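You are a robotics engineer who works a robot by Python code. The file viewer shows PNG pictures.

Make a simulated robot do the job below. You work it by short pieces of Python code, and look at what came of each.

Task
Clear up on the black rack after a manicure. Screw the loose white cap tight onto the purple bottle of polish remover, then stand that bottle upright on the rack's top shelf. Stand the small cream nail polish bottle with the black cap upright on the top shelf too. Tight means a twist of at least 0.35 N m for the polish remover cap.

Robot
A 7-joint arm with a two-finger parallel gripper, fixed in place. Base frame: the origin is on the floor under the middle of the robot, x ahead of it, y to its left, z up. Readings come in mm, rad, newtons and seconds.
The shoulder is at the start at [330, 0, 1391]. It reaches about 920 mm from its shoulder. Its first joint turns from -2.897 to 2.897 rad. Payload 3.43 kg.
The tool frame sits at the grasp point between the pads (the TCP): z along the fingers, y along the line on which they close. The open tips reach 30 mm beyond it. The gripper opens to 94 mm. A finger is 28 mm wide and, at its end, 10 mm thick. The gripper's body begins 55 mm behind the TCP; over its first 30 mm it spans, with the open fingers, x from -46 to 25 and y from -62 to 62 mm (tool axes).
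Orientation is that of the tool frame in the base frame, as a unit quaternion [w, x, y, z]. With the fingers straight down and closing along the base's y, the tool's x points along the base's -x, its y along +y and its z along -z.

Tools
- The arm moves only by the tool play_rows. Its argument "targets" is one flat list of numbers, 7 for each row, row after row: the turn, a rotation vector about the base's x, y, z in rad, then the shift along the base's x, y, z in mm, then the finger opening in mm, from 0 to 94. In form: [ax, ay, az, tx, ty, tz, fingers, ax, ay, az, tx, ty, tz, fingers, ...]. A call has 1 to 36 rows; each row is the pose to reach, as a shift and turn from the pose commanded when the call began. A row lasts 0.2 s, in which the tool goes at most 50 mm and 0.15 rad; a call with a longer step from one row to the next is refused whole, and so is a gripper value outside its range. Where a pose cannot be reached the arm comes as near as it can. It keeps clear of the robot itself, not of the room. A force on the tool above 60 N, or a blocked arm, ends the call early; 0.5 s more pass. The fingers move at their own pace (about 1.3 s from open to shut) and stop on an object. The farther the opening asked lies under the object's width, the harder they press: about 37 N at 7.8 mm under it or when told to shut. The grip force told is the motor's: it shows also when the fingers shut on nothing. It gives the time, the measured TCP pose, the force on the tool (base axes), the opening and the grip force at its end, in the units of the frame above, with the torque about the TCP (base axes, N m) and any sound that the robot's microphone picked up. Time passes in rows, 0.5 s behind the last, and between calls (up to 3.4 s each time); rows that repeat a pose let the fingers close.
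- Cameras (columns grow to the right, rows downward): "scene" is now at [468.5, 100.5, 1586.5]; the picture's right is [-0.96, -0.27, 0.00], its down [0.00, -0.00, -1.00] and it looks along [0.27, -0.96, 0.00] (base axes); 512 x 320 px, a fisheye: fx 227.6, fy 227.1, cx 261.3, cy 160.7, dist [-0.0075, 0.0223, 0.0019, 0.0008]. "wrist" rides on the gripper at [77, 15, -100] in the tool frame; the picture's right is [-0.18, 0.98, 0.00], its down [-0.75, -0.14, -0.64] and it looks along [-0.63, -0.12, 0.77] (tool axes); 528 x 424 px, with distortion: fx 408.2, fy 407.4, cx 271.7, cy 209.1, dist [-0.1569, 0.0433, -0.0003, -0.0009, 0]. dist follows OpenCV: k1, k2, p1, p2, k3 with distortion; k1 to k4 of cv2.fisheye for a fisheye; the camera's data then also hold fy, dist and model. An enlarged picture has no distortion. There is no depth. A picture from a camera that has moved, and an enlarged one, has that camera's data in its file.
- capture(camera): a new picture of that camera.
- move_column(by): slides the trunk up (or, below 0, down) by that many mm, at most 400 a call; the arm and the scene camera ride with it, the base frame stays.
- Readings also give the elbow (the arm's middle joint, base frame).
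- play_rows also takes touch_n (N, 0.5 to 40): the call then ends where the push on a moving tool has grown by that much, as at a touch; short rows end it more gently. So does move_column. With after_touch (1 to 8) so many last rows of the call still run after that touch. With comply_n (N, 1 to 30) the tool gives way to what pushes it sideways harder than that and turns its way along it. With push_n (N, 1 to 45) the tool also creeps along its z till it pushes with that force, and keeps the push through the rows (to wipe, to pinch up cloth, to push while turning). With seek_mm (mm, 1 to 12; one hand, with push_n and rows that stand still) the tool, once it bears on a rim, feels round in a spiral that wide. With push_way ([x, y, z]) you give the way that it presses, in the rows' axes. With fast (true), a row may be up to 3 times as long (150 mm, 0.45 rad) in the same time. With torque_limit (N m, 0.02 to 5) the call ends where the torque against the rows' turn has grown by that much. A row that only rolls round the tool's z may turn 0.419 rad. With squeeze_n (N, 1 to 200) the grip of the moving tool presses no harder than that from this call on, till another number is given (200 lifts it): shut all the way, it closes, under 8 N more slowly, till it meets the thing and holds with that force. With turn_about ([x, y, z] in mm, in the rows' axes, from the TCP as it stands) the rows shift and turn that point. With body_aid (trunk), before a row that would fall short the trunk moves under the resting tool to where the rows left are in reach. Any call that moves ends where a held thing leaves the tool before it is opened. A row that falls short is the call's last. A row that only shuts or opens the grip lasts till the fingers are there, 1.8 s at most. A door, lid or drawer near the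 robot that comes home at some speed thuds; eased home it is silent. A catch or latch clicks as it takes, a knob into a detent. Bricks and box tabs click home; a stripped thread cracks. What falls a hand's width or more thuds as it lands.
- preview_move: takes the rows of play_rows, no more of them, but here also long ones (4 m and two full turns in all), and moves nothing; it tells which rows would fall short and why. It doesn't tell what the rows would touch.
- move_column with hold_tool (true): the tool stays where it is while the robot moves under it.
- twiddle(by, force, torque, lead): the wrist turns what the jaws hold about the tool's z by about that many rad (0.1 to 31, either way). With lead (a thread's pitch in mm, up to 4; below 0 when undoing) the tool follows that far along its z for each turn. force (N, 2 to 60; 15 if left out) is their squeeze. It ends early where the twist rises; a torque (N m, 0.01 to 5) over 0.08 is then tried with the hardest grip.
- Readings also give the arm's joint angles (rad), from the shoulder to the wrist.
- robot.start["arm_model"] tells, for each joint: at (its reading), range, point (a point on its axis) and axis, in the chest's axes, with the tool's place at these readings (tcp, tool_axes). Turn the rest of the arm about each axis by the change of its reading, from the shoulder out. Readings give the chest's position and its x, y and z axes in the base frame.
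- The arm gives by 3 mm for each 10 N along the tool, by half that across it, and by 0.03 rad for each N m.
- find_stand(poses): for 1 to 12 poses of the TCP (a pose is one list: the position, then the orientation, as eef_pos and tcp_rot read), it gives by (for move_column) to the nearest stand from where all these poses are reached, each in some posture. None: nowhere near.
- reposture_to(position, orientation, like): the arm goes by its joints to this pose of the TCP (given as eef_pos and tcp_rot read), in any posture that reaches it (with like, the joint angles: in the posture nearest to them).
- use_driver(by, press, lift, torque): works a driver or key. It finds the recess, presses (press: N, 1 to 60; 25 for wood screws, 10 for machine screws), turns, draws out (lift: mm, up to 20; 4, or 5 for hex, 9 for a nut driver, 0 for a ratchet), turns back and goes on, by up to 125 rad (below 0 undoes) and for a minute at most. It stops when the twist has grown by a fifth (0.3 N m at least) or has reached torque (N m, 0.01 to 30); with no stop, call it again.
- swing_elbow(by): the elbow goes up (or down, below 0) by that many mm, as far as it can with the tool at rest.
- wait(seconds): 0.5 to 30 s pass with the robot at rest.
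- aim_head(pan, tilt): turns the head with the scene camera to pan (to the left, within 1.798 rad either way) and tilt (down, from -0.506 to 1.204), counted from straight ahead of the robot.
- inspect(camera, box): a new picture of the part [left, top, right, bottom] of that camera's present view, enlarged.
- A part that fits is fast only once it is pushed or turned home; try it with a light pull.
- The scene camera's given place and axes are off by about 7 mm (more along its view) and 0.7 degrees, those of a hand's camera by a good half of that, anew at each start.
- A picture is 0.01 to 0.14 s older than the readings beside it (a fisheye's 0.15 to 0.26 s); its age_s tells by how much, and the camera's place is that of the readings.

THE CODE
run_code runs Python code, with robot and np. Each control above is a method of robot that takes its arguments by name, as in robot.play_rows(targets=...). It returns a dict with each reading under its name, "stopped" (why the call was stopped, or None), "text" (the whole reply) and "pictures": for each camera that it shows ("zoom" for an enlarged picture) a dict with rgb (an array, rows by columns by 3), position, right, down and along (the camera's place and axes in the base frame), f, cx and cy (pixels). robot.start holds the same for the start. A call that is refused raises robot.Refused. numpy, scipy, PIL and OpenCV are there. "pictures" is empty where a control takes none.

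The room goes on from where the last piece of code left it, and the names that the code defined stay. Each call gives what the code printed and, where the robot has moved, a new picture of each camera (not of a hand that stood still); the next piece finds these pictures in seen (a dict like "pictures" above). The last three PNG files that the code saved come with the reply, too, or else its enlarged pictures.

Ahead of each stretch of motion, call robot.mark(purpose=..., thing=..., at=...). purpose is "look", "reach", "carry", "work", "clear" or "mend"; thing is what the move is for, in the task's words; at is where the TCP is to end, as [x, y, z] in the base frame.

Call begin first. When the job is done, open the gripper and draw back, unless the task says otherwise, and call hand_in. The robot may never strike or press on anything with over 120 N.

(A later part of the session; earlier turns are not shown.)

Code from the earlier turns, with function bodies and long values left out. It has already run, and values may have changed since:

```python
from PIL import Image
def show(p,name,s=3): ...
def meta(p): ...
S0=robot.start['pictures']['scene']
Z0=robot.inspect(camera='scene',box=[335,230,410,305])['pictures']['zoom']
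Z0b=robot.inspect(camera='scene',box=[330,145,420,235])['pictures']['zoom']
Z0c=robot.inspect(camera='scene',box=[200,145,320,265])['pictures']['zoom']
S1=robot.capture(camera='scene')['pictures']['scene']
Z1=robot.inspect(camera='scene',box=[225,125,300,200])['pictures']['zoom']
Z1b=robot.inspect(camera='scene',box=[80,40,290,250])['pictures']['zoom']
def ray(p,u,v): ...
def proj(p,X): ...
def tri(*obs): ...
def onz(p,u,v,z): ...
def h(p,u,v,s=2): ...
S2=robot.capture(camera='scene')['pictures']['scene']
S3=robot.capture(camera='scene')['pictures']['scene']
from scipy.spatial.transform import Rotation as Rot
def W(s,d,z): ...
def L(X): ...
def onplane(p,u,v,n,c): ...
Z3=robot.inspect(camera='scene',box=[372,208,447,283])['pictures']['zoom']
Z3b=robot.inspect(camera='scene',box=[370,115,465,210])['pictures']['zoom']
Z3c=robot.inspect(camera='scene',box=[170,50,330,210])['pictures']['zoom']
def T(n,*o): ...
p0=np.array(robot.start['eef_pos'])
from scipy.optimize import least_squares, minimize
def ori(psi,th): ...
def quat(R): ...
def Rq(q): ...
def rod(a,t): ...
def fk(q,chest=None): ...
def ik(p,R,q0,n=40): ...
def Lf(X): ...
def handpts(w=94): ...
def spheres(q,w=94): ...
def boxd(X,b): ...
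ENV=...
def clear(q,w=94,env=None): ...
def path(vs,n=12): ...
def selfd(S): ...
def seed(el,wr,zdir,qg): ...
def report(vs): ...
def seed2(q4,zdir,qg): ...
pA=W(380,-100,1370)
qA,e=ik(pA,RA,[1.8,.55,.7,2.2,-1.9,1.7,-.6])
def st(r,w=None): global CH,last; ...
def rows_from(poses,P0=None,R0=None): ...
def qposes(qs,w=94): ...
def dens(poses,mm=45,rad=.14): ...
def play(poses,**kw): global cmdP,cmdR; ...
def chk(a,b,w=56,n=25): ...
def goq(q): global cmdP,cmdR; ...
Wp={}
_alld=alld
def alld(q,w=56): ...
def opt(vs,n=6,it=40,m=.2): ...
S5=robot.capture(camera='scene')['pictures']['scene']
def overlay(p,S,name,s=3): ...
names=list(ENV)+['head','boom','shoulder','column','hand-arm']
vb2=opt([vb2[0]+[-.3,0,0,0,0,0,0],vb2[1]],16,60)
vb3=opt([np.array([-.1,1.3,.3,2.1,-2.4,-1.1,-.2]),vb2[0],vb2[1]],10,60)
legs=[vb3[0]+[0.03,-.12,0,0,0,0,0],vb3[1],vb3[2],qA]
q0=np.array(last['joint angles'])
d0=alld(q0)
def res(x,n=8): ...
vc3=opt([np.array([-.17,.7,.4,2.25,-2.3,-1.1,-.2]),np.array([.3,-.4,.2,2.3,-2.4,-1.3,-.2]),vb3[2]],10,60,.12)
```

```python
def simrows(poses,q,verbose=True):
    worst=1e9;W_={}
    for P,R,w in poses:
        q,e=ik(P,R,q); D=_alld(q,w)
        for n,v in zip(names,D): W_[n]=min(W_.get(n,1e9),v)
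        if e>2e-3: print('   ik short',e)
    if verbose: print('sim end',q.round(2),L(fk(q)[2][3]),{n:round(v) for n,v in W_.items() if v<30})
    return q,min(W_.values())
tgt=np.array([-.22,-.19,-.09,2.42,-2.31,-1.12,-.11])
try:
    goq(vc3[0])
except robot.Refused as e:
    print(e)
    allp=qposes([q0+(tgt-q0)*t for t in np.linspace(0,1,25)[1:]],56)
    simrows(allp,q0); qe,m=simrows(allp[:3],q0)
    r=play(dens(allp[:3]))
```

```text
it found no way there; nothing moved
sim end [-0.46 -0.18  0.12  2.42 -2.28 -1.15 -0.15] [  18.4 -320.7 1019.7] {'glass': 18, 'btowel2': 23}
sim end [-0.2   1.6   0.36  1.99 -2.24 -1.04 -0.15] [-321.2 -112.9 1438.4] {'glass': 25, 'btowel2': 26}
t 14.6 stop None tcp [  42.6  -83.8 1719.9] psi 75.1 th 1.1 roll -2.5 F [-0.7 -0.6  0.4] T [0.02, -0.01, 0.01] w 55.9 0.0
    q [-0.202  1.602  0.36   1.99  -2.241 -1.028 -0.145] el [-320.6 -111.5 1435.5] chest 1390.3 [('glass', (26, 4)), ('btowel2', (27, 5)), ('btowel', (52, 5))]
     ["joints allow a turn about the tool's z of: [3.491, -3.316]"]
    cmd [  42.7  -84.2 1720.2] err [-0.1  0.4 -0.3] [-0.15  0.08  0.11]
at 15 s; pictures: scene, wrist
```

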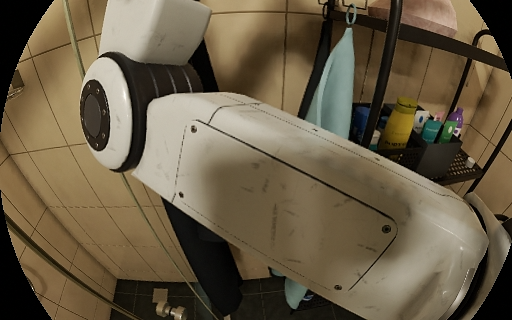

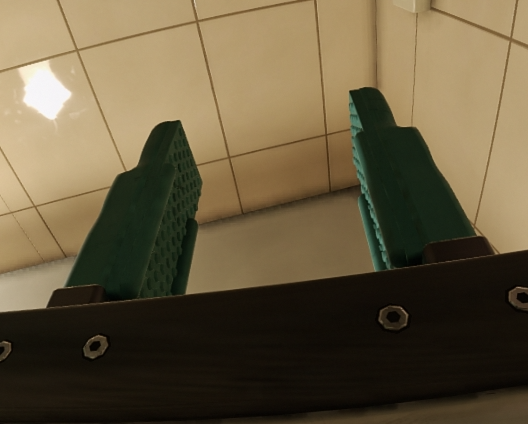

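```python
S6=seen['scene']
Z6=robot.inspect(camera='scene',box=[355,70,485,200])['pictures']['zoom']; show(Z6,'a.png',2)
from scipy.interpolate import PchipInterpolator, CubicSpline
def resample(fine,mm=45,rad=.135):
    # fine: list of (P,R,w); pick rows evenly in the limiting metric
    P=np.array([f[0] for f in fine]); Rr=Rot.from_matrix(np.array([f[1] for f in fine]))
    c=np.r_[0,np.cumsum(np.maximum(np.linalg.norm(np.diff(P,axis=0),axis=1)/mm,(Rr[1:]*Rr[:-1].inv()).magnitude()/rad))]
    n=int(np.ceil(c[-1])); idx=[int(np.abs(c-v).argmin()) for v in np.linspace(0,c[-1],n+1)[1:]]; idx[-1]=len(fine)-1
    return [fine[i] for i in idx]
qn=np.array(last['joint angles'])
Q=np.array([qn,qn+(tgt-qn)*.5+[.05,0,0,0,0,0,0],tgt+[.1,0.05,0,0,0,0,0],[.75,-.45,-.2,2.35,-2.4,-1.25,-.2],[1.35,-.5,.3,2.38,-2.2,-.7,-.21],qA])
c=np.r_[0,np.cumsum(np.linalg.norm(np.diff(Q,axis=0),axis=1))]; sp=PchipInterpolator(c,Q)
ps=resample(qposes(sp(np.linspace(0,c[-1],1500)),56)); print(len(ps))
q=qn
for i,p_ in enumerate(ps):
    qp=q; q,e=ik(p_[0],p_[1],q); D=alld(q)
    print(i,q.round(2),round(np.abs(q-qp).max(),2),L(p_[0]),L(fk(q)[2][3]),{n:round(v) for n,v in zip(names,D) if v<40})
```

```text
36
0 [-0.21  1.44  0.34  2.03 -2.26 -1.02 -0.13] 0.16 [   4.2  -80.4 1701.2] [-325.  -116.2 1377.9] {'glass': 20, 'btowel2': 24}
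1 [-0.22  1.28  0.31  2.07 -2.28 -1.02 -0.11] 0.16 [ -33.1  -76.6 1678.1] [-321.2 -123.1 1318.3] {'glass': 23, 'btowel2': 30}
2 [-0.23  1.12  0.29  2.11 -2.3  -1.01 -0.1 ] 0.16 [ -66.4  -74.2 1650.4] [-309.1 -134.8 1260.2] {'glass': 34, 'btowel': 36, 'btowel2': 33}
3 [-0.24  0.94  0.28  2.16 -2.32 -1.01 -0.08] 0.17 [ -96.2  -73.7 1617.2] [-287.5 -152.2 1202.4] {'btowel': 38, 'btowel2': 34}
4 [-0.26  0.77  0.26  2.2  -2.33 -1.02 -0.07] 0.17 [-120.4  -75.5 1581. ] [-257.4 -174.1 1150. ] {'btowel2': 30}
5 [-0.28  0.59  0.25  2.24 -2.33 -1.02 -0.06] 0.18 [-138.8  -80.6 1540.9] [-217.1 -201.6 1102.1] {'btowel2': 30}
6 [-0.3   0.4   0.24  2.3  -2.33 -1.04 -0.07] 0.19 [-149.3  -90.1 1500.3] [-168.2 -232.5 1063.2] {}
7 [-0.34  0.21  0.22  2.35 -2.32 -1.06 -0.08] 0.19 [-152.8 -102.6 1460.7] [-111.1 -264.3 1035.3] {}
8 [-0.38  0.02  0.2   2.39 -2.3  -1.1  -0.11] 0.19 [-151.  -116.3 1424.1] [ -50.3 -293.2 1020.6] {}
9 [-0.41 -0.14  0.17  2.42 -2.29 -1.15 -0.15] 0.16 [-148.4 -127.  1390.7] [   4.9 -315.1 1018. ] {}
10 [-0.39 -0.22  0.18  2.4  -2.28 -1.21 -0.19] 0.09 [-135.1 -122.6 1367.3] [  35.  -326.2 1020.7] {}
11 [-0.35 -0.27  0.2   2.39 -2.28 -1.26 -0.24] 0.05 [-116.9 -115.5 1353. ] [  50.5 -333.6 1023.2] {}
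12 [-0.31 -0.3   0.23  2.38 -2.27 -1.3  -0.28] 0.05 [ -97.  -109.3 1341.3] [  61.9 -340.6 1025.6] {}
13 [-0.27 -0.33  0.25  2.36 -2.27 -1.35 -0.33] 0.05 [ -75.4 -104.8 1330.9] [  70.9 -347.9 1028.1] {}
14 [-0.23 -0.36  0.28  2.35 -2.26 -1.39 -0.37] 0.04 [ -53.8 -102.3 1322.1] [  77.9 -355.2 1030.5] {'towels3': 38}
15 [-0.18 -0.38  0.31  2.34 -2.26 -1.44 -0.41] 0.05 [ -31.4 -101.8 1314.3] [  83.6 -362.9 1032.8] {'towels3': 35}
16 [-0.13 -0.4   0.34  2.33 -2.25 -1.48 -0.46] 0.05 [  -8.  -103.4 1307.7] [  88.2 -371.  1035.2] {'towels3': 35}
17 [-0.08 -0.42  0.37  2.32 -2.23 -1.51 -0.49] 0.05 [  17.6 -107.  1303.2] [  91.9 -379.5 1037.7] {'towels3': 37}
18 [-0.02 -0.45  0.43  2.32 -2.2  -1.52 -0.52] 0.06 [  52.  -108.9 1301.4] [  98.6 -392.4 1042.2] {'towels3': 35, 'column': 31}
19 [ 0.04 -0.5   0.51  2.33 -2.14 -1.51 -0.54] 0.07 [  91.7 -112.4 1300.9] [ 107.7 -410.  1049.6] {'towels3': 35, 'column': 10}
20 [ 0.11 -0.56  0.58  2.33 -2.07 -1.49 -0.56] 0.07 [ 134.3 -120.8 1301.2] [ 117.6 -432.3 1060.2] {'column': -15}
21 [ 0.17 -0.64  0.65  2.33 -1.99 -1.47 -0.58] 0.08 [ 176.1 -134.6 1302. ] [ 126.5 -458.3 1074.2] {'column': -41}
22 [ 0.24 -0.72  0.7   2.34 -1.9  -1.44 -0.6 ] 0.09 [ 216.8 -153.1 1302.4] [ 133.3 -488.3 1092.6] {'column': -67}
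23 [ 0.29 -0.81  0.74  2.34 -1.79 -1.41 -0.61] 0.11 [ 255.  -169.8 1299.1] [ 137.9 -519.9 1115.6] {'column': -92}
24 [ 0.33 -0.9   0.76  2.34 -1.67 -1.34 -0.62] 0.12 [ 286.8 -174.7 1290.2] [ 142.6 -543.4 1137.5] {'column': -108}
25 [ 0.34 -0.98  0.79  2.33 -1.54 -1.26 -0.63] 0.13 [ 319.4 -178.5 1281.4] [ 148.8 -564.3 1162.1] {'column': -97}
26 [ 0.35 -1.07  0.84  2.33 -1.4  -1.17 -0.63] 0.13 [ 350.  -179.2 1275.2] [ 158.7 -581.7 1190.5] {'column': -104}
27 [ 0.35 -1.15  0.9   2.32 -1.28 -1.04 -0.63] 0.13 [ 376.2 -175.2 1273.9] [ 167.5 -595.1 1218.3] {'column': -126}
28 [ 0.38 -1.15  0.99  2.3  -1.19 -0.81 -0.67] 0.23 [ 395.1 -166.5 1278.7] [ 159.6 -601.6 1221. ] {'column': -122}
29 [ 0.39 -1.15  1.09  2.29 -1.11 -0.6  -0.73] 0.21 [ 406.5 -154.8 1288.5] [ 159.4 -603.5 1223.9] {'column': -123}
30 [ 0.38 -1.15  1.18  2.28 -1.   -0.42 -0.82] 0.18 [ 411.2 -142.5 1301. ] [ 163.8 -602.5 1226.7] {'column': -128}
31 [ 0.36 -1.15  1.26  2.27 -0.83 -0.28 -0.99] 0.17 [ 411.  -130.8 1314.7] [ 170.7 -599.5 1229.1] {'column': -136}
32 [ 0.33 -1.15  1.3   2.29 -0.59 -0.18 -1.24] 0.24 [ 407.  -120.2 1329. ] [ 179.3 -594.7 1230.7] {'column': -146}
33 [ 0.31 -1.15  1.34  2.32 -0.33 -0.12 -1.48] 0.26 [ 400.4 -111.4 1343. ] [ 187.2 -589.8 1231.8] {'column': -138}
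34 [ 0.28 -1.15  1.36  2.33 -0.17 -0.05 -1.61] 0.16 [ 391.7 -104.6 1356.4] [ 193.6 -585.6 1232.7] {'column': -131}
35 [ 0.26 -1.15  1.46  2.21 -0.65  0.16 -1.09] 0.51 [ 381.6  -99.9 1369.3] [ 202.6 -580.4 1236. ] {'column': -121}
at 15 s; pictures: a.png
```

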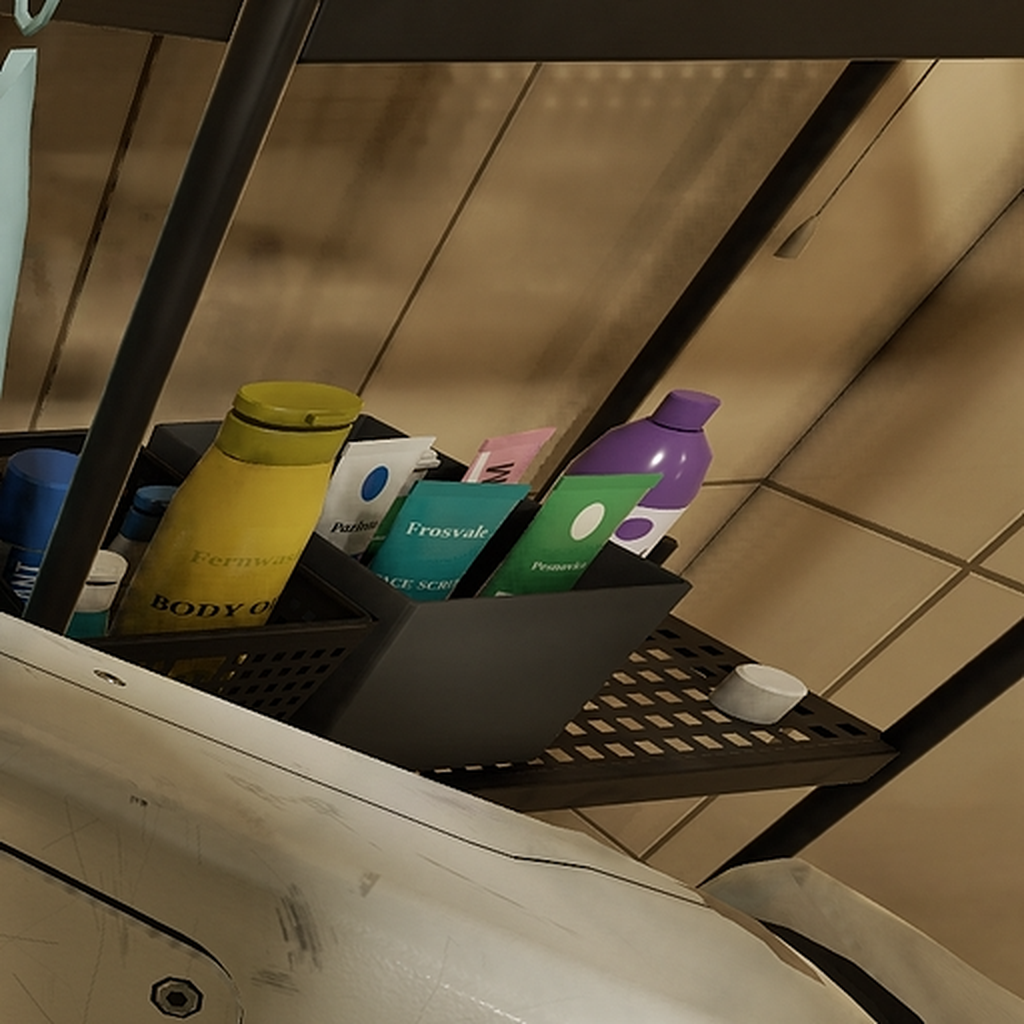

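```python
tg2=np.array([-.05,-.3,-.2,2.38,-2.35,-1.3,-.13])
Q=np.array([qn,qn+(tgt-qn)*.5+[.05,0,0,0,0,0,0],tg2]); c=np.r_[0,np.cumsum(np.linalg.norm(np.diff(Q,axis=0),axis=1))]; sp=PchipInterpolator(c,Q)
ps=resample(qposes(sp(np.linspace(0,c[-1],600)),56),40,.12); qe,m=simrows(ps,qn); print(len(ps),{n:round(v) for n,v in zip(names,alld(qe)) if v<90})
if m>18:
    r=play(ps)
    q0=np.array(last['joint angles']); d0=alld(q0)
    vd1=opt([np.array([1.5,-.6,0,2.3,-2.4,-1.1,-.3])],16,60,.2)
```

```text
sim end [-0.46 -0.27  0.12  2.37 -2.3  -1.39 -0.23] [  52.6 -330.6 1023.4] {'glass': 20, 'btowel2': 24}
13 {'shoulder': 84, 'hand-arm': 71}
t 17.7 stop None tcp [-131.5 -144.6 1336.5] psi 36.3 th -42.8 roll -44.2 F [-0.3 -0.4  0.2] T [-0.03, 0.0, 0.01] w 55.9 0.1
    q [-0.407 -0.288  0.082  2.381 -2.299 -1.375 -0.223] el [  55.6 -334.3 1025.9] chest 1390.3 [('towels2', (92, 39)), ('towels3', (98, 48)), ('knob', (106, 12))]
     ["joints allow a turn about the tool's z of: [3.316, -3.491]"]
    cmd [-132.6 -144.2 1336.4] err [ 1.1 -0.4  0.1] [-0.09  0.47  0.03]
1278
   [ 1.87 -0.63 -0.31  2.3  -2.61 -1.45 -0.38] tcp [ 114.5 -230.4 1271.8] el [-179.8 -402.1 1069.3] wr [  18.5 -137.7 1116.1] dev 58.0 sink 0.0 {}
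   [ 1.86  0.59  0.65  2.14 -1.95  1.84 -0.59] tcp [ 381.5  -99.9 1369.3] el [ 199.3 -218.2 1098.7] wr [ 339.  -299.6 1387.2] dev 55.0 sink 0.0 {}
at 18 s; pictures: scene, wrist
```

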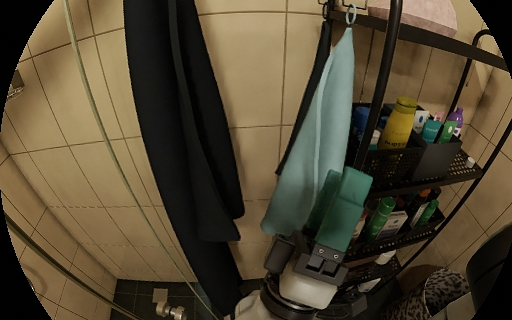

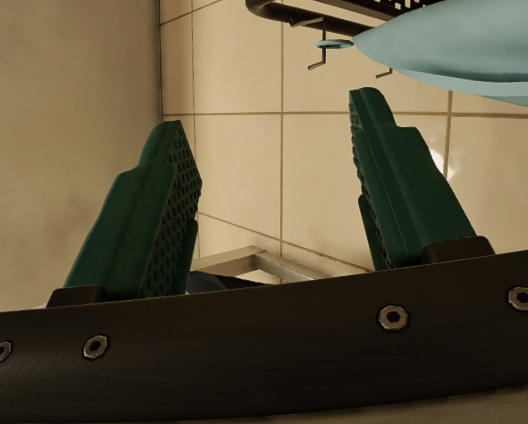

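```python
S7=seen['scene']
for i,q in enumerate([vd1[0],qA]):
    if chk(np.array(last['joint angles']),q)<30: print('tight'); break
    ok=goq(q)
    Wp[i]=robot.capture(camera='wrist')['pictures']['wrist']
    if not ok: break
```

```text
dev 58.0 {}
t 22.8 stop None tcp [ 114.1 -230.4 1272.5] psi 133.9 th -49.4 roll -38.1 F [ 0.6 -0.2  0.3] T [0.02, -0.01, 0.03] w 55.9 0.1
    q [ 1.787 -0.602 -0.269  2.297 -2.583 -1.47  -0.421] el [-167.7 -411.  1066.8] chest 1390.5 [('towels3', (62, 67)), ('p1', (88, 67)), ('sh2', (90, 67))]
    dq [-0.08   0.026  0.039 -0.007  0.025 -0.024 -0.045] err [-0.4  0.   0.7]
dev 50.0 {}
Traceback (most recent call last):
  File "code34", line 4, in <module>
    ok=goq(q)
  File "code22", line 7, in goq
    P,R,_,_=fk(q); r=robot.reposture_to(position=[float(v) for v in P],orientation=quat(R),like=[float(v) for v in q]); qq=st(r)
                     ~~~~~~~~~~~~~~~~~~^^^^^^^^^^^^^^^^^^^^^^^^^^^^^^^^^^^^^^^^^^^^^^^^^^^^^^^^^^^^^^^^^^^^^^^^^^^^^^^
Refused: it found no way there; nothing moved
at 23 s; pictures: scene, wrist
```

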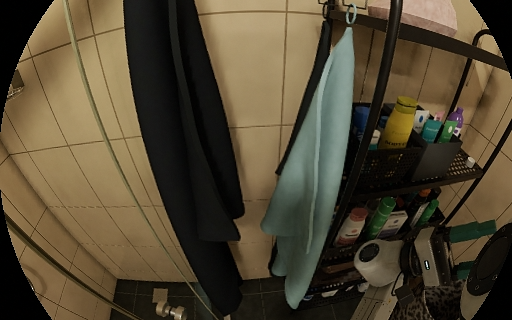

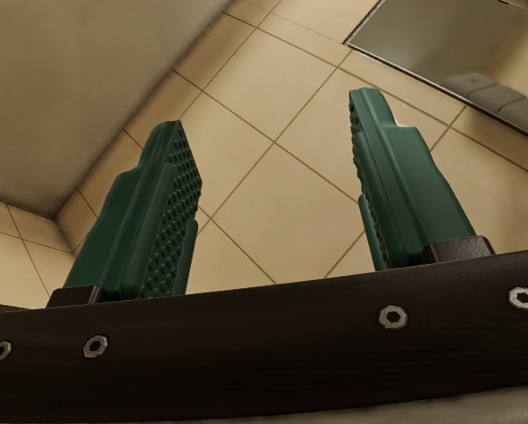

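```python
q0=np.array(last['joint angles']); d0=alld(q0)
for t in np.linspace(0,1,11):
    q=q0+(qA-q0)*t; print(round(t,1),L(fk(q)[0]),clear(q,56)[:3],{n:round(v) for n,v in zip(names[-5:],alld(q)[-5:])})
ps=resample(qposes([q0+(qA-q0)*t for t in np.linspace(0,1,600)],56)); print(len(ps))
q=q0
for i,p_ in enumerate(ps):
    qp=q; q,e=ik(p_[0],p_[1],q); D=alld(q)
    print(i,q.round(2),round(np.abs(q-qp).max(),2),L(p_[0]),L(fk(q)[2][3]),{n:round(v) for n,v in zip(names,D) if v<40})
print(robot.preview_move(targets=rows_from(ps))['text'])
Z8=robot.inspect(camera='scene',box=[320,130,510,320])['pictures']['zoom']; show(Z8,'a.png',2)
```

```text
0.0 [ 115.7 -230.5 1271.3] [('towels3', (62, 67)), ('p1', (88, 67)), ('sh2', (90, 67))] {'head': 341, 'boom': 229, 'shoulder': 78, 'column': 158, 'hand-arm': 76}
0.1 [ 189.8 -191.2 1283.2] [('towels3', (80, 67)), ('sh2', (88, 67)), ('left', (101, 34))] {'head': 361, 'boom': 261, 'shoulder': 94, 'column': 171, 'hand-arm': 94}
0.2 [ 256.8 -154.7 1294.5] [('left', (85, 34)), ('sh2', (87, 34)), ('box', (88, 34))] {'head': 388, 'boom': 280, 'shoulder': 110, 'column': 172, 'hand-arm': 131}
0.3 [ 314.9 -122.6 1305.2] [('box', (71, 22)), ('sh2', (81, 34)), ('left', (95, 34))] {'head': 419, 'boom': 275, 'shoulder': 145, 'column': 160, 'hand-arm': 173}
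0.4 [ 362.1  -96.3 1315.9] [('box', (58, 22)), ('sh2', (85, 34)), ('tubes', (89, 22))] {'head': 440, 'boom': 277, 'shoulder': 189, 'column': 142, 'hand-arm': 174}
0.5 [ 396.9  -76.6 1326.8] [('box', (53, 22)), ('tubes', (85, 22)), ('p2', (94, 39))] {'head': 455, 'boom': 283, 'shoulder': 191, 'column': 126, 'hand-arm': 175}
0.6 [ 418.3  -64.1 1338. ] [('box', (60, 22)), ('p2', (67, 39)), ('tubes', (92, 22))] {'head': 468, 'boom': 288, 'shoulder': 192, 'column': 115, 'hand-arm': 176}
0.7 [ 426.   -59.6 1349.1] [('p2', (55, 39)), ('box', (76, 22)), ('tubes', (105, 22))] {'head': 467, 'boom': 275, 'shoulder': 196, 'column': 107, 'hand-arm': 177}
0.8 [ 421.   -63.6 1359.2] [('p2', (56, 39)), ('box', (98, 22)), ('top', (108, 14))] {'head': 461, 'boom': 246, 'shoulder': 202, 'column': 98, 'hand-arm': 179}
0.9 [ 405.2  -76.9 1366.6] [('p2', (72, 39)), ('box', (104, 13)), ('tubes', (108, 13))] {'head': 455, 'boom': 215, 'shoulder': 208, 'column': 98, 'hand-arm': 180}
1.0 [ 381.6  -99.9 1369.5] [('p2', (101, 40)), ('box', (109, 13)), ('tubes', (117, 13))] {'head': 447, 'boom': 183, 'shoulder': 212, 'column': 104, 'hand-arm': 176}
16
0 [ 1.79 -0.54 -0.22  2.29 -2.55 -1.3  -0.43] 0.17 [ 153.5 -210.6 1277.4] [-147.  -400.9 1054.1] {}
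1 [ 1.79 -0.48 -0.17  2.28 -2.52 -1.13 -0.44] 0.18 [ 192.3 -189.9 1283.6] [-128.1 -389.5 1044.4] {}
2 [ 1.8  -0.41 -0.12  2.27 -2.48 -0.94 -0.45] 0.18 [ 230.1 -169.4 1289.9] [-108.1 -377.4 1036. ] {}
3 [ 1.8  -0.34 -0.07  2.26 -2.45 -0.75 -0.46] 0.19 [ 267.4 -148.8 1296.3] [ -86.6 -364.5 1028.9] {}
4 [ 1.81 -0.27 -0.01  2.25 -2.41 -0.54 -0.47] 0.21 [ 304.4 -128.4 1303.1] [ -62.9 -350.3 1023.1] {}
5 [ 1.82 -0.19  0.04  2.24 -2.37 -0.32 -0.47] 0.22 [ 337.9 -109.8 1310. ] [ -38.2 -335.8 1019.4] {}
6 [ 1.84 -0.11  0.09  2.23 -2.34 -0.1  -0.47] 0.22 [ 366.5  -93.8 1317. ] [ -13.1 -321.9 1018. ] {}
7 [ 1.82 -0.04  0.17  2.22 -2.28  0.11 -0.5 ] 0.21 [ 389.7  -80.7 1324.1] [  12.7 -308.9 1018.7] {}
8 [ 1.83  0.04  0.23  2.21 -2.24  0.33 -0.51] 0.22 [ 407.7  -70.4 1331.5] [  38.4 -295.2 1021.8] {}
9 [ 1.87  0.12  0.25  2.2  -2.2   0.55 -0.52] 0.22 [ 419.6  -63.4 1339.1] [  64.4 -283.4 1027.1] {}
10 [ 1.91  0.2   0.27  2.19 -2.16  0.76 -0.52] 0.21 [ 425.4  -59.9 1346.5] [  90.5 -274.3 1034.4] {}
11 [ 1.96  0.28  0.29  2.18 -2.11  0.97 -0.52] 0.21 [ 425.4  -60.2 1353.7] [ 116.3 -268.3 1043.5] {}
12 [ 2.01  0.34  0.29  2.17 -2.06  1.16 -0.52] 0.19 [ 420.1  -64.3 1359.9] [ 140.6 -265.9 1053.8] {}
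13 [ 2.06  0.41  0.29  2.16 -2.    1.34 -0.52] 0.18 [ 410.4  -72.4 1364.9] [ 163.5 -266.7 1064.9] {}
14 [ 2.11  0.47  0.28  2.14 -1.93  1.51 -0.52] 0.17 [ 397.3  -84.2 1368.3] [ 184.  -270.4 1076.2] {}
15 [ 2.17  0.52  0.27  2.13 -1.86  1.66 -0.52] 0.16 [ 381.6  -99.9 1369.5] [ 202.4 -276.7 1087.4] {}
every row is in reach
at 23 s; pictures: scene, wrist, a.png
```

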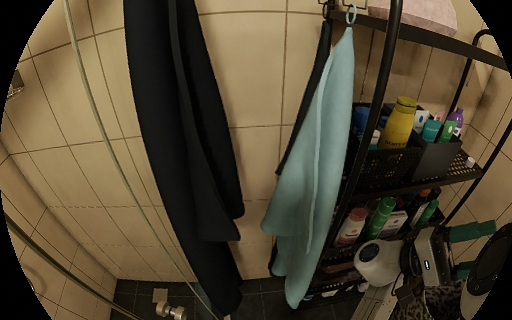

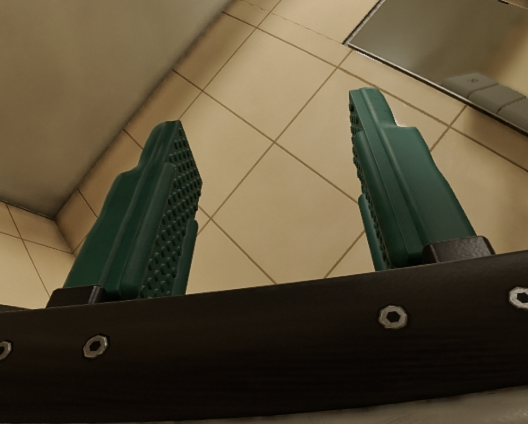

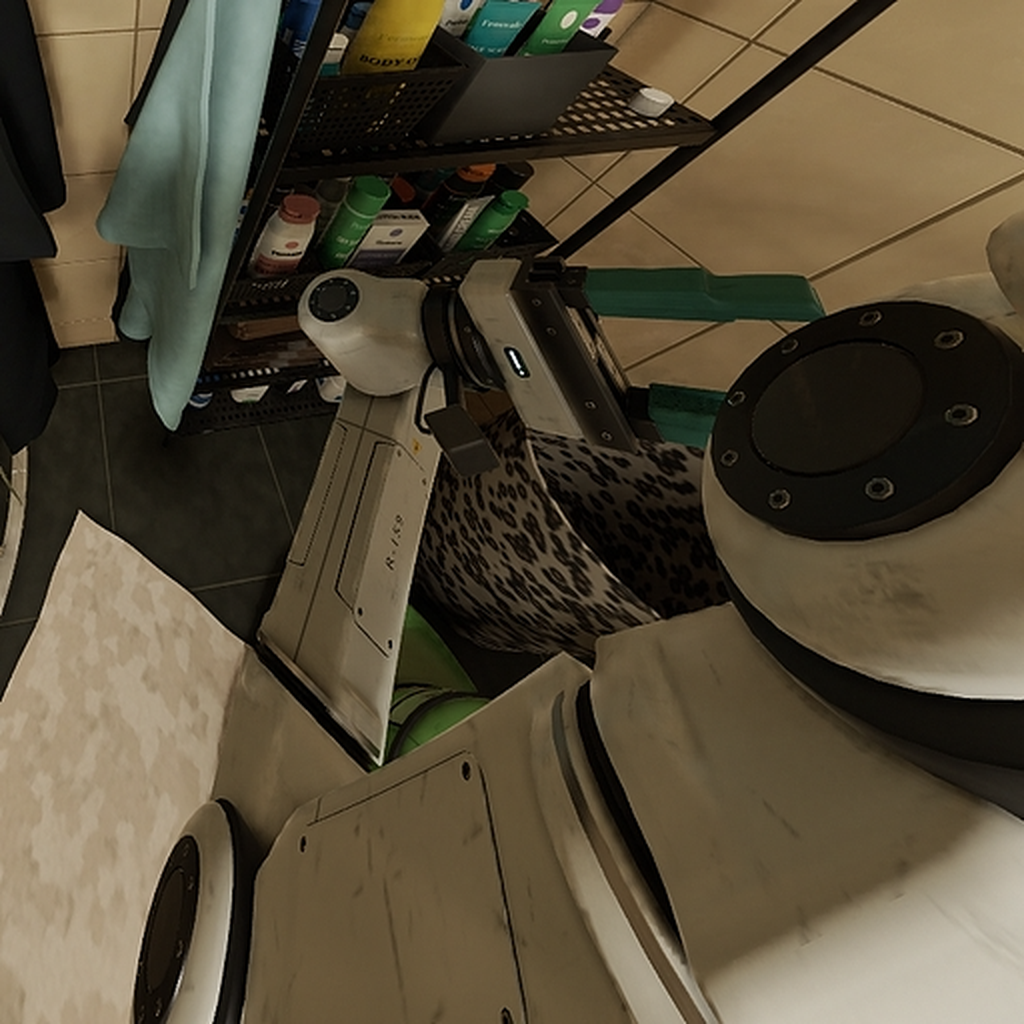

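```python
r=play(ps)
WA=robot.capture(camera='wrist')['pictures']['wrist']; show(WA,'a.png',2); print(meta(WA))
```

```text
t 26.4 stop None tcp [ 381.8  -99.1 1369.7] psi 12.0 th 5.0 roll -0.1 F [0.1 1.  0. ] T [-0.01, -0.01, 0.0] w 55.9 0.1
    q [ 2.122  0.527  0.326  2.129 -1.868  1.688 -0.532] el [ 199.9 -269.5 1088.6] chest 1390.7 [('p2', (101, 40)), ('box', (109, 13)), ('tubes', (118, 13))]
     ["joints allow a turn about the tool's z of: [3.665, -2.443]"]
    cmd [ 381.6  -99.9 1369.5] err [0.2 0.8 0.2] [ 0.01 -0.06 -0.04]
{'position': array([ 128.8, -353.7, 1454.8]), 'right': array([-0.854, -0.486, -0.185]), 'down': array([-0.236,  0.679, -0.695]), 'along': array([ 0.464, -0.55 , -0.695]), 'f': 408.2, 'cx': 271.7, 'cy': 209.1, 'fy': 407.4, 'dist': array([-0.157,  0.043, -0.   , -0.001,  0.   ]), 'model': 'radial', 'age_s': 0.048}
at 26 s; pictures: scene, wrist, a.png
```

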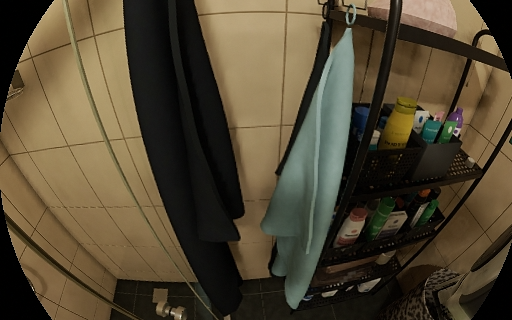

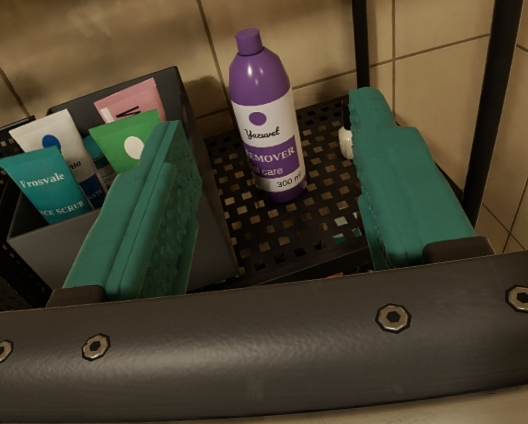

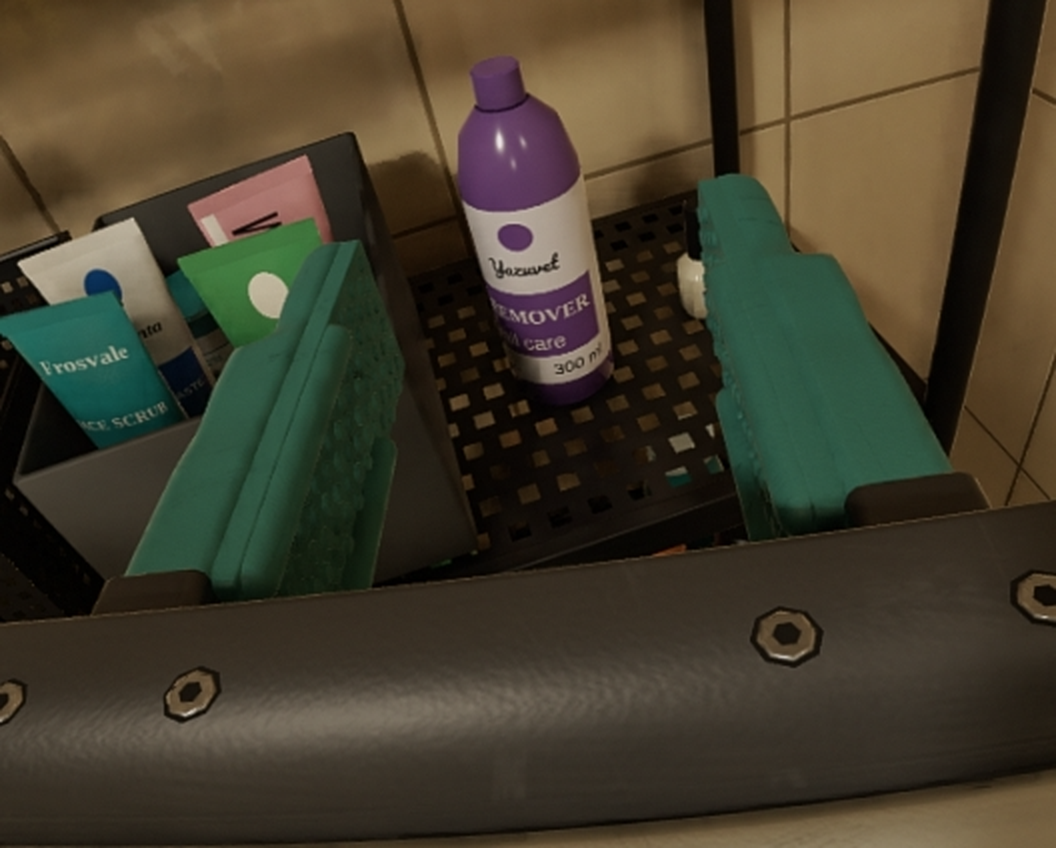

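```python
def zoom(cam,box,name=None,s=2,g=1.0):
    p=robot.inspect(camera=cam,box=[int(v) for v in box])['pictures']['zoom']; p['tcp']=np.array(last['eef_pos']); p['R']=Rq(last['tcp_rot']); p['cam']=cam; p['w']=last['grip_width']
    if name: showg(p,name,s,g)
    return p
def showg(p,name,s=2,g=1.0):
    a=(255*(p['rgb']/255.)**g).astype(np.uint8); im=Image.fromarray(a); im.resize((im.width*s,im.height*s),Image.LANCZOS).save(name)
A1=zoom('wrist',[170,15,370,215],'a.png',g=.7)
A2=zoom('wrist',[0,50,250,300],'b.png',g=.7)
A3=zoom('scene',[385,85,485,185],'c.png',g=.7)
```

```text
at 26 s; pictures: a.png, b.png, c.png
```

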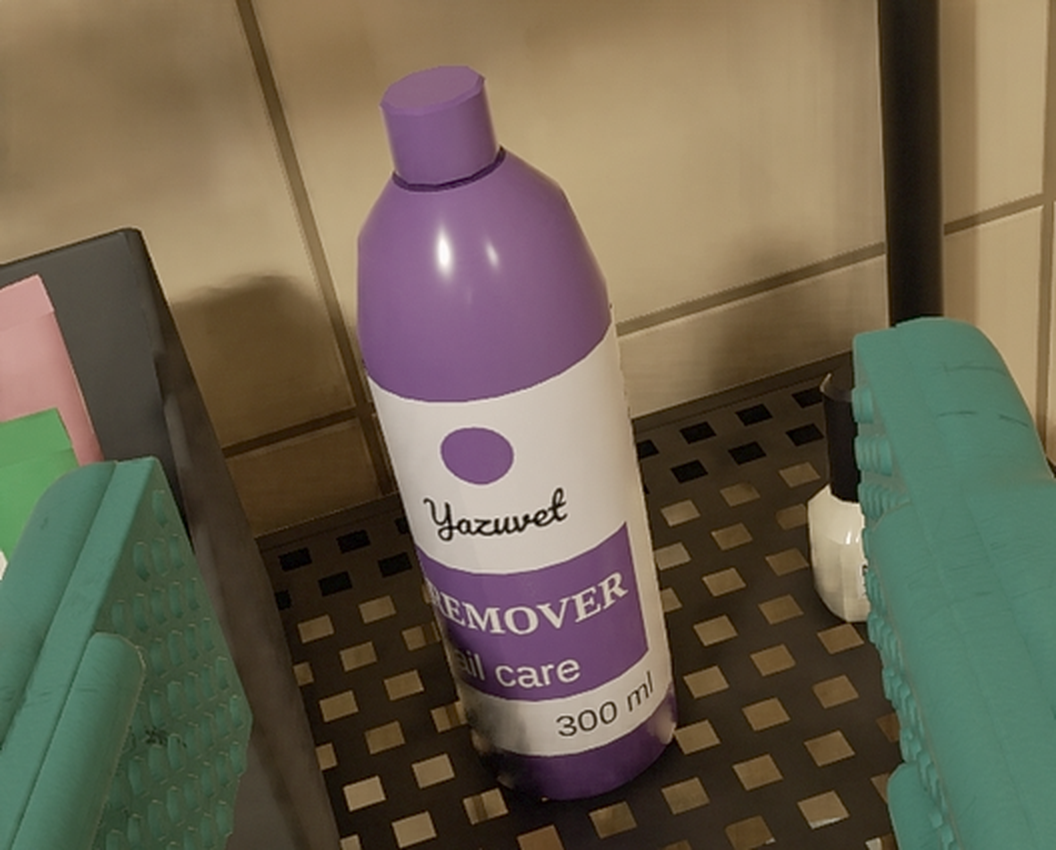

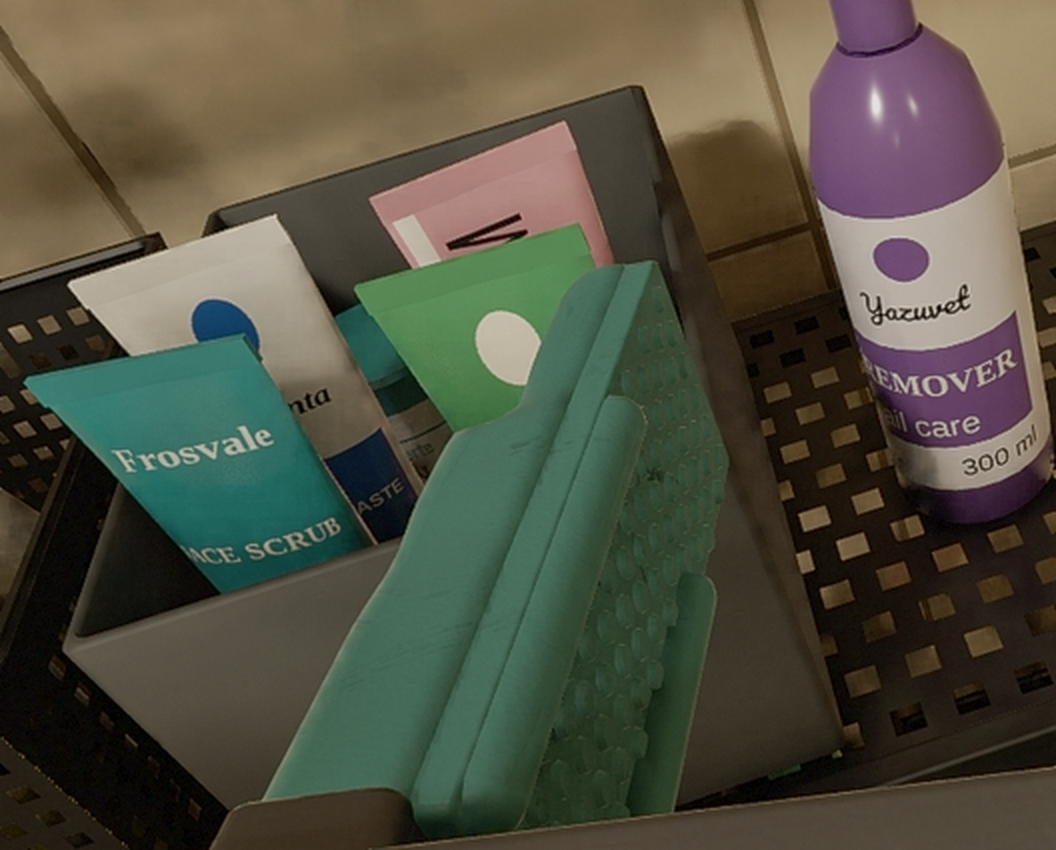

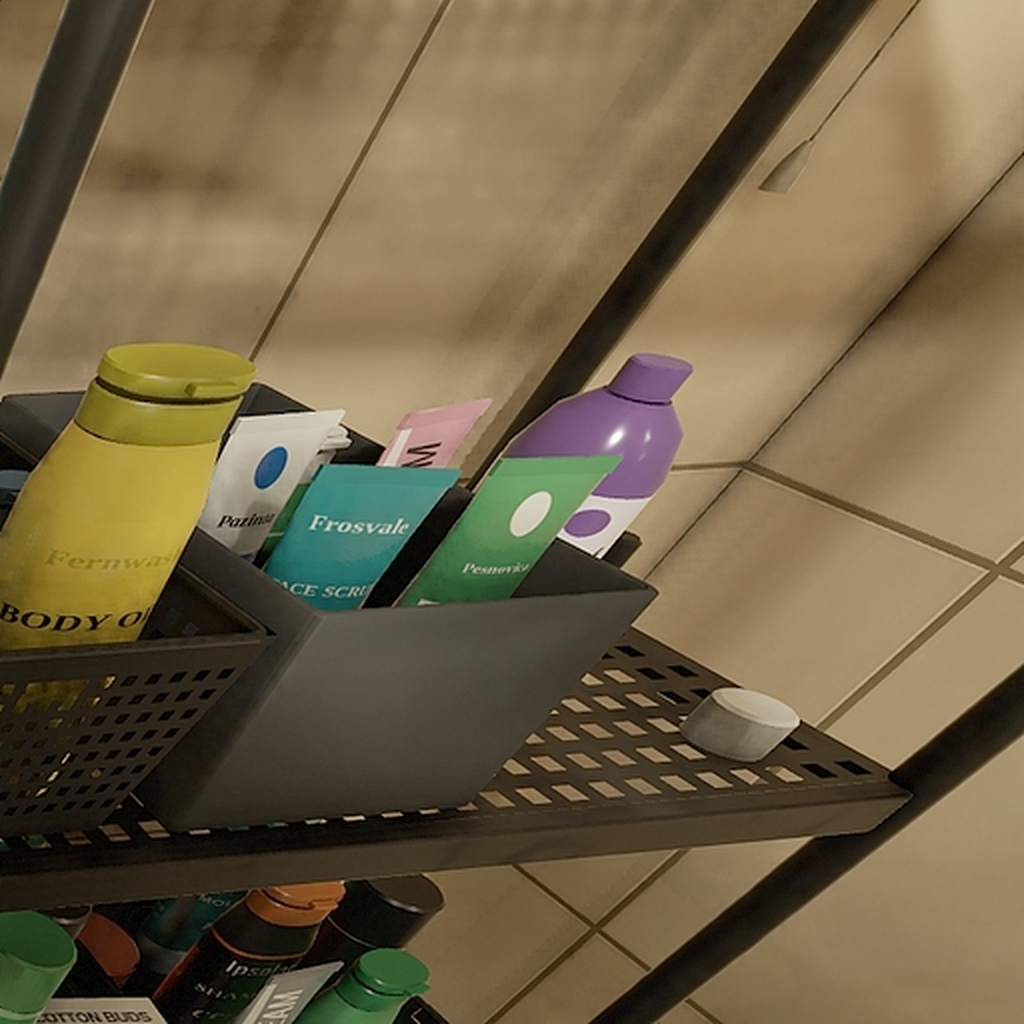

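```python
for p in (S0,S1,S2,S3,S5,Z0,Z0b,Z0c,Z1,Z1b,Z3,Z3b,Z3c,Z6,Z8): p['cam']='scene'
WA['cam']='wrist'
OBS=dict(
neck=[h(Z0,278,176),h(Z1,354,220),h(Z3,262,185),h(A3,663,362),h(A1,433,89)],
greenR=[h(Z0,299,336),h(Z1,353,410),h(Z3,279,317),h(A3,622,455),h(A2,579,224)],
greenL=[h(Z0,180,374),h(Z1,186,480),h(Z3,164,336),h(A3,503,458),h(A2,355,287)],
pinkR=[h(Z0,138,264),h(Z1,152,360),h(Z3,125,250),h(A3,491,398),h(A2,566,121)],
pinkL=[h(Z0,58,312),h(Z1,29,436),h(Z3,50,280),h(A3,410,414),h(A2,370,197)],
tealR=[h(Z0,146,407),h(Z1,134,526),h(Z3,131,361),h(A3,460,468),h(A2,246,335)],
tealL=[h(A3,323,465),h(A2,25,380)],whiteR=[h(A3,344,409),h(A2,275,214)],whiteL=[h(A3,240,417),h(A2,68,283)],
boxNF=[h(Z0,93,699),h(Z1,48,888),h(Z3,72,588),h(A3,318,614),h(A2,70,642)],
boxFF=[h(Z0,430,520),h(Z1,507,606),h(Z3,392,479),h(A3,650,588)],
boxFB=[h(A3,258,383),h(A2,638,87)],
corner=[h(Z0,450,212),h(Z1,632,286),h(Z3,414,235),h(A3,746,464),h(WA,788,119)],
dot=[h(Z0,325,405),h(Z1,409,509),h(Z3,293,379),h(A3,587,523),h(A1,477,456)],
cap=[h(Z0,649,624),h(Z1,780,696),h(Z3,590,587),h(A3,756,707)],
polish=[h(Z0,381,385),h(Z1,499,488),h(Z3,343,371),h(A1,850,380)],
shelfFF=[h(Z0,870,722),h(Z3,807,688),h(A3,910,795)],
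topNF=[h(Z0c,657,523),h(Z1b,465,371),h(Z3c,944,810)],
bag=[h(Z0b,72,435),h(Z1b,745,304),h(Z3b,70,466)],
cord=[h(Z0b,339,728),h(Z1b,883,450),h(Z3b,267,722),h(A3,773,191)],
)
KNOWN=[(p0+[0,-47,-30],h(Z3c,424,890))]
def vkey(p): return (p['cam'],)+tuple(np.round(p['position'],1))
def camM(p): return Rot.from_matrix(np.stack([p['right'],p['down'],p['along']],1)).as_matrix()
def BA(verbose=True):
    global CAL,PTS,VIEW
    keys=sorted({vkey(o[0]) for v in OBS.values() for o in v}|{vkey(o[0]) for _,o in KNOWN}); nm=list(OBS)
    def prep(o):
        M=camM(o[0]); d=ray(*o)[1]; A=np.stack([o[0]['right'],o[0]['down'],o[0]['along']],1); c=np.linalg.solve(A,d)
        return (0 if o[0]['cam']=='scene' else 1,keys.index(vkey(o[0])),np.array(o[0]['position'],float),M,c/np.linalg.norm(c),max(.0007,.7/o[0]['f']))
    ob=[(i,prep(o)) for i,n in enumerate(nm) for o in OBS[n]]; kn=[(X,prep(o)) for X,o in KNOWN]
    x0=np.r_[np.zeros(12+6*len(keys)),np.concatenate([tri(*OBS[n])[0] for n in nm])]
    sg=np.r_[5,5,8,.009,.009,.009,3,3,4,.005,.005,.005,np.concatenate([[.5,.5,.5,.0015,.0015,.0008] if k[0]=='scene' else [.4,.4,.4,.0015,.0015,.0015] for k in keys])]; k0=len(sg)
    def one(x,X,o):
        ci,vi,pos,M,c,s=o; e=x[6*ci:6*ci+6]+x[12+6*vi:18+6*vi]
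        v=M.T@(X-pos)-e[:3]; v=v-np.cross(e[3:],v); return np.cross(v/np.linalg.norm(v),c)/s
    def f(x):
        return np.concatenate([x[:k0]/sg]+[one(x,x[k0+3*i:k0+3*i+3],o) for i,o in ob]+[one(x,X,o)/2.5 for X,o in kn])
    s_=least_squares(f,x0,x_scale=np.r_[sg,np.ones(3*len(nm))*3],loss='soft_l1',f_scale=2); x=s_.x
    C=np.sqrt(np.diag(np.linalg.inv(s_.jac.T@s_.jac)))
    CAL=dict(scene=x[:6],wrist=x[6:12]); VIEW={k:x[12+6*i:18+6*i] for i,k in enumerate(keys)}; PTS={n:x[k0+3*i:k0+3*i+3] for i,n in enumerate(nm)}
    print('cost',round(s_.cost,1),CAL,C[:12])
    if verbose:
        for i,n in enumerate(nm): print(n,L(PTS[n]),C[k0+3*i:k0+3*i+3].round(1),[round(float(np.linalg.norm(one(x,PTS[n],o))),1) for j,o in ob if j==i])
def cal(p):
    e=CAL[p['cam']]+VIEW.get(vkey(p),0); M=camM(p); q=dict(p); q['position']=p['position']+M@e[:3]; M2=M@Rot.from_rotvec(e[3:]).as_matrix()
    q['right'],q['down'],q['along']=M2.T; return q
BA()
```

```text
cost 138.8 {'scene': array([-9.653, -1.725,  5.041,  0.012,  0.005, -0.   ]), 'wrist': array([ 0.471,  4.558,  2.962, -0.003,  0.004, -0.   ])} [1.893 1.701 1.545 0.003 0.003 0.002 2.844 2.038 2.464 0.004 0.005 0.003]
neck [ 409.7  148.1 1322.9] [1.6 5.2 2.3] [1.3, 0.5, 0.8, 0.4, 1.3]
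greenR [ 326.2   80.5 1313.1] [1.4 4.3 2.2] [0.2, 0.3, 0.6, 0.7, 0.4]
greenL [ 273.7   81.2 1313.5] [1.3 4.1 2.1] [0.3, 0.4, 1.3, 0.9, 0.8]
pinkR [ 323.7  137.3 1313. ] [1.4 4.6 2.3] [0.4, 0.5, 0.8, 0.3, 0.9]
pinkL [ 272.8  125.1 1313.4] [1.4 4.4 2.2] [0.5, 0.7, 0.9, 1.1, 0.3]
tealR [ 249.7   73.6 1313.4] [1.3 4.  2.1] [0.1, 0.4, 0.4, 1.2, 0.4]
tealL [ 197.7   81.4 1313.6] [1.5 3.9 2.2] [0.0, 0.0]
whiteR [ 247.6  130.3 1313.7] [1.6 4.3 2.3] [0.0, 0.0]
whiteL [ 195.5  125.  1313.6] [1.6 4.2 2.3] [0.5, 0.3]
boxNF [ 189.8   40.9 1270.3] [1.3 3.7 2.3] [0.3, 1.0, 1.0, 0.9, 0.1]
boxFF [ 338.    47.6 1271. ] [2.  7.1 3.5] [0.4, 0.5, 0.9, 0.2]
boxFB [ 333.1  259.  1268.1] [1.9 5.9 2.9] [0.5, 0.3]
corner [ 557.9  176.8 1260.8] [2.2 7.6 3.4] [11.2, 15.5, 7.2, 9.3, 15.6]
dot [ 399.   122.7 1254.8] [1.6 5.1 2.7] [0.4, 0.7, 0.3, 1.1, 0.3]
cap [ 496.7   71.8 1179.9] [ 3.8 11.3  5.7] [0.6, 0.8, 0.5, 0.9]
polish [ 501.2  170.8 1215.6] [1.9 6.6 3.4] [0.6, 0.7, 1.1, 0.6]
shelfFF [ 548.6   30.  1155.7] [ 6.4 15.3  8.3] [0.2, 0.2, 0.1]
topNF [   4.9   23.  1512.6] [2.1 6.3 1.6] [0.1, 0.7, 0.2]
bag [ 221.2   96.2 1533. ] [ 1.6 10.4  1.7] [0.2, 0.0, 0.3]
cord [ 608.2  293.4 1355. ] [ 4.  18.7  4.7] [0.2, 0.0, 0.3, 0.1]
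at 26 s; pictures: none, as the robot has not moved
```

```python
OBS['corner']=OBS['corner'][:4]; BA()
c=cal(WA)
for z in (1160,1165,1170):
    print(z,'bottle base front',L(onz(*h(cal(A1),590,797),z)),'box base FR',L(onz(*h(cal(A2),842,752),z)),L(onz(*h(cal(Z0),445,943),z)),'front edge',L(onz(*h(c,560,548),z)),L(onz(*h(c,730,497),z)),'shelfFF',L(onz(*h(cal(Z0),870,722),z)),'back',L(onz(*h(cal(A1),640,416),z)))
```

```text
cost 14.4 {'scene': array([-8.103, -0.729,  2.449,  0.015,  0.002, -0.001]), 'wrist': array([ 0.47 ,  4.362,  3.001, -0.003, -0.001, -0.002])} [1.772 1.636 1.493 0.003 0.003 0.002 2.838 2.017 2.436 0.004 0.005 0.003]
neck [ 407.4  146.3 1324.7] [1.5 5.  2.3] [0.6, 0.2, 0.3, 0.3, 0.4]
greenR [ 324.7   79.  1314.8] [1.4 4.1 2.1] [0.2, 0.4, 0.3, 0.5, 0.2]
greenL [ 272.4   79.8 1315. ] [1.3 4.  2.1] [0.2, 0.4, 1.4, 0.7, 0.7]
pinkR [ 322.   135.6 1314.7] [1.4 4.5 2.2] [0.2, 0.6, 0.6, 0.3, 0.6]
pinkL [ 271.2  123.4 1315. ] [1.3 4.2 2.2] [0.4, 0.7, 1.1, 1.1, 0.2]
tealR [ 248.5   72.1 1314.8] [1.3 3.9 2.1] [0.1, 0.5, 0.5, 1.1, 0.2]
tealL [ 196.6   79.7 1315.1] [1.5 3.8 2.2] [0.1, 0.0]
whiteR [ 246.1  128.6 1315.3] [1.6 4.2 2.2] [0.1, 0.1]
whiteL [ 194.2  123.1 1315.3] [1.6 4.1 2.2] [0.5, 0.3]
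boxNF [ 188.8   39.4 1271.7] [1.2 3.6 2.3] [0.6, 0.5, 1.0, 0.9, 0.7]
boxFF [ 340.1   48.6 1270.7] [2.  7.1 3.6] [0.5, 0.4, 0.8, 0.3]
boxFB [ 330.5  256.9 1270.1] [1.9 5.6 2.8] [0.5, 0.3]
corner [ 809.7  335.7 1164.5] [ 6.2 23.6  8.3] [0.5, 0.2, 0.4, 0.2]
dot [ 396.7  121.  1257.1] [1.5 4.9 2.6] [0.5, 0.4, 0.2, 0.4, 0.6]
cap [ 506.4   77.3 1175.7] [ 3.8 11.6  5.9] [0.7, 0.8, 0.4, 0.9]
polish [ 497.5  168.4 1218.8] [1.8 6.2 3.2] [0.2, 0.1, 0.4, 0.0]
shelfFF [ 562.1   36.3 1149.5] [ 6.7 16.   8.6] [0.1, 0.2, 0.1]
topNF [   0.9   15.5 1514.1] [2.  6.2 1.6] [0.1, 0.6, 0.2]
bag [ 216.6   91.1 1534.5] [ 1.5 10.4  1.7] [0.2, 0.2, 0.2]
cord [ 620.1  303.  1353.7] [ 4.1 19.7  4.8] [0.1, 0.4, 0.3, 0.4]
1160 bottle base front [ 403.1  109.3 1160. ] box base FR [ 340.5   34.8 1160. ] [ 329.1   38.3 1160. ] front edge [ 376.4   23.6 1160. ] [ 455.2   23.  1160. ] shelfFF [ 544.2   28.5 1160. ] back [ 462.1  274.9 1160. ]
1165 bottle base front [ 402.6  104.1 1165. ] box base FR [ 341.1   30.9 1165. ] [ 323.1   34.4 1165. ] front edge [ 376.3   19.9 1165. ] [ 453.8   19.3 1165. ] shelfFF [ 535.6   24.8 1165. ] back [ 460.7  266.8 1165. ]
1170 bottle base front [ 402.2   98.9 1170. ] box base FR [ 341.7   26.9 1170. ] [ 317.    30.6 1170. ] front edge [ 376.3   16.  1170. ] [ 452.4   15.6 1170. ] shelfFF [ 527.1   21.  1170. ] back [ 459.2  258.7 1170. ]
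at 26 s; pictures: none, as the robot has not moved
```

```python
c=cal(Z3c); R0=Rq(robot.start['tcp_rot'])
def toolpt(u,v,axis,val):
    o,d=ray(*h(c,u,v)); o=R0.T@(o-p0); d=R0.T@d; return (o+d*(val-o[axis])/d[axis]).round(1)
for n,a in dict(cam_top=(518,452,1,17),cam_top2=(565,462,1,17),cam_right=(603,508,1,17),cam_bot=(565,562,1,17),cam_left=(484,508,1,17),cable=(540,428,1,17),cable0=(425,430,1,8),wtop=(410,120,1,10),wtopL=(215,122,1,0),wR=(450,230,1,-20),
   railc=(323,631,1,52),railb=(323,692,1,52),railfar=(473,624,0,25),railfarb=(473,676,0,25),railL=(201,630,1,52),houseL=(203,545,1,52),houseC=(320,535,1,52),houseR=(469,555,0,25),ftR=(437,520,1,-18),ftL=(251,520,1,18),
   tipL=(392,885,1,-47),tipR=(452,894,1,-47),fingL=(390,703,1,-47),fingR=(455,703,1,-47),carL=(191,700,1,62),carR=(285,700,1,62)).items(): print(n,toolpt(*a))
H=handpts(94); overlay(c,np.c_[H[:,:3]@R0.T+p0,H[:,3]],'a.png',2)
```

```text
cam_top [  76.1   17.  -129.8]
cam_top2 [  92.2   17.  -126.2]
cam_right [ 104.8   17.  -112.1]
cam_bot [ 92.2  17.  -96. ]
cam_left [  64.1   17.  -113. ]
cable [  83.8   17.  -136.7]
cable0 [  37.3    8.  -139.4]
wtop [  34.4   10.  -236.2]
wtopL [ -52.     0.  -251.1]
wR [  31.1  -20.  -210.2]
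railc [ 27.4  52.  -75. ]
railb [ 26.9  52.  -56.4]
railfar [ 25.  -44.5 -74.7]
railfarb [ 25.  -44.2 -55.3]
railL [-19.7  52.  -74.6]
houseL [ -17.8   52.  -101.5]
houseC [  27.    52.  -103.9]
houseR [  25.   -41.9 -100.2]
ftR [  25.9  -18.  -111.8]
ftL [ -26.2   18.  -111.1]
tipL [-14.1 -47.   28.9]
tipR [ 13.3 -47.   29.8]
fingL [-13.7 -47.  -43.5]
fingR [ 15.5 -47.  -44.6]
carL [-15.7  62.  -53.2]
carR [ 20.3  62.  -54.5]
at 26 s; pictures: a.png
```

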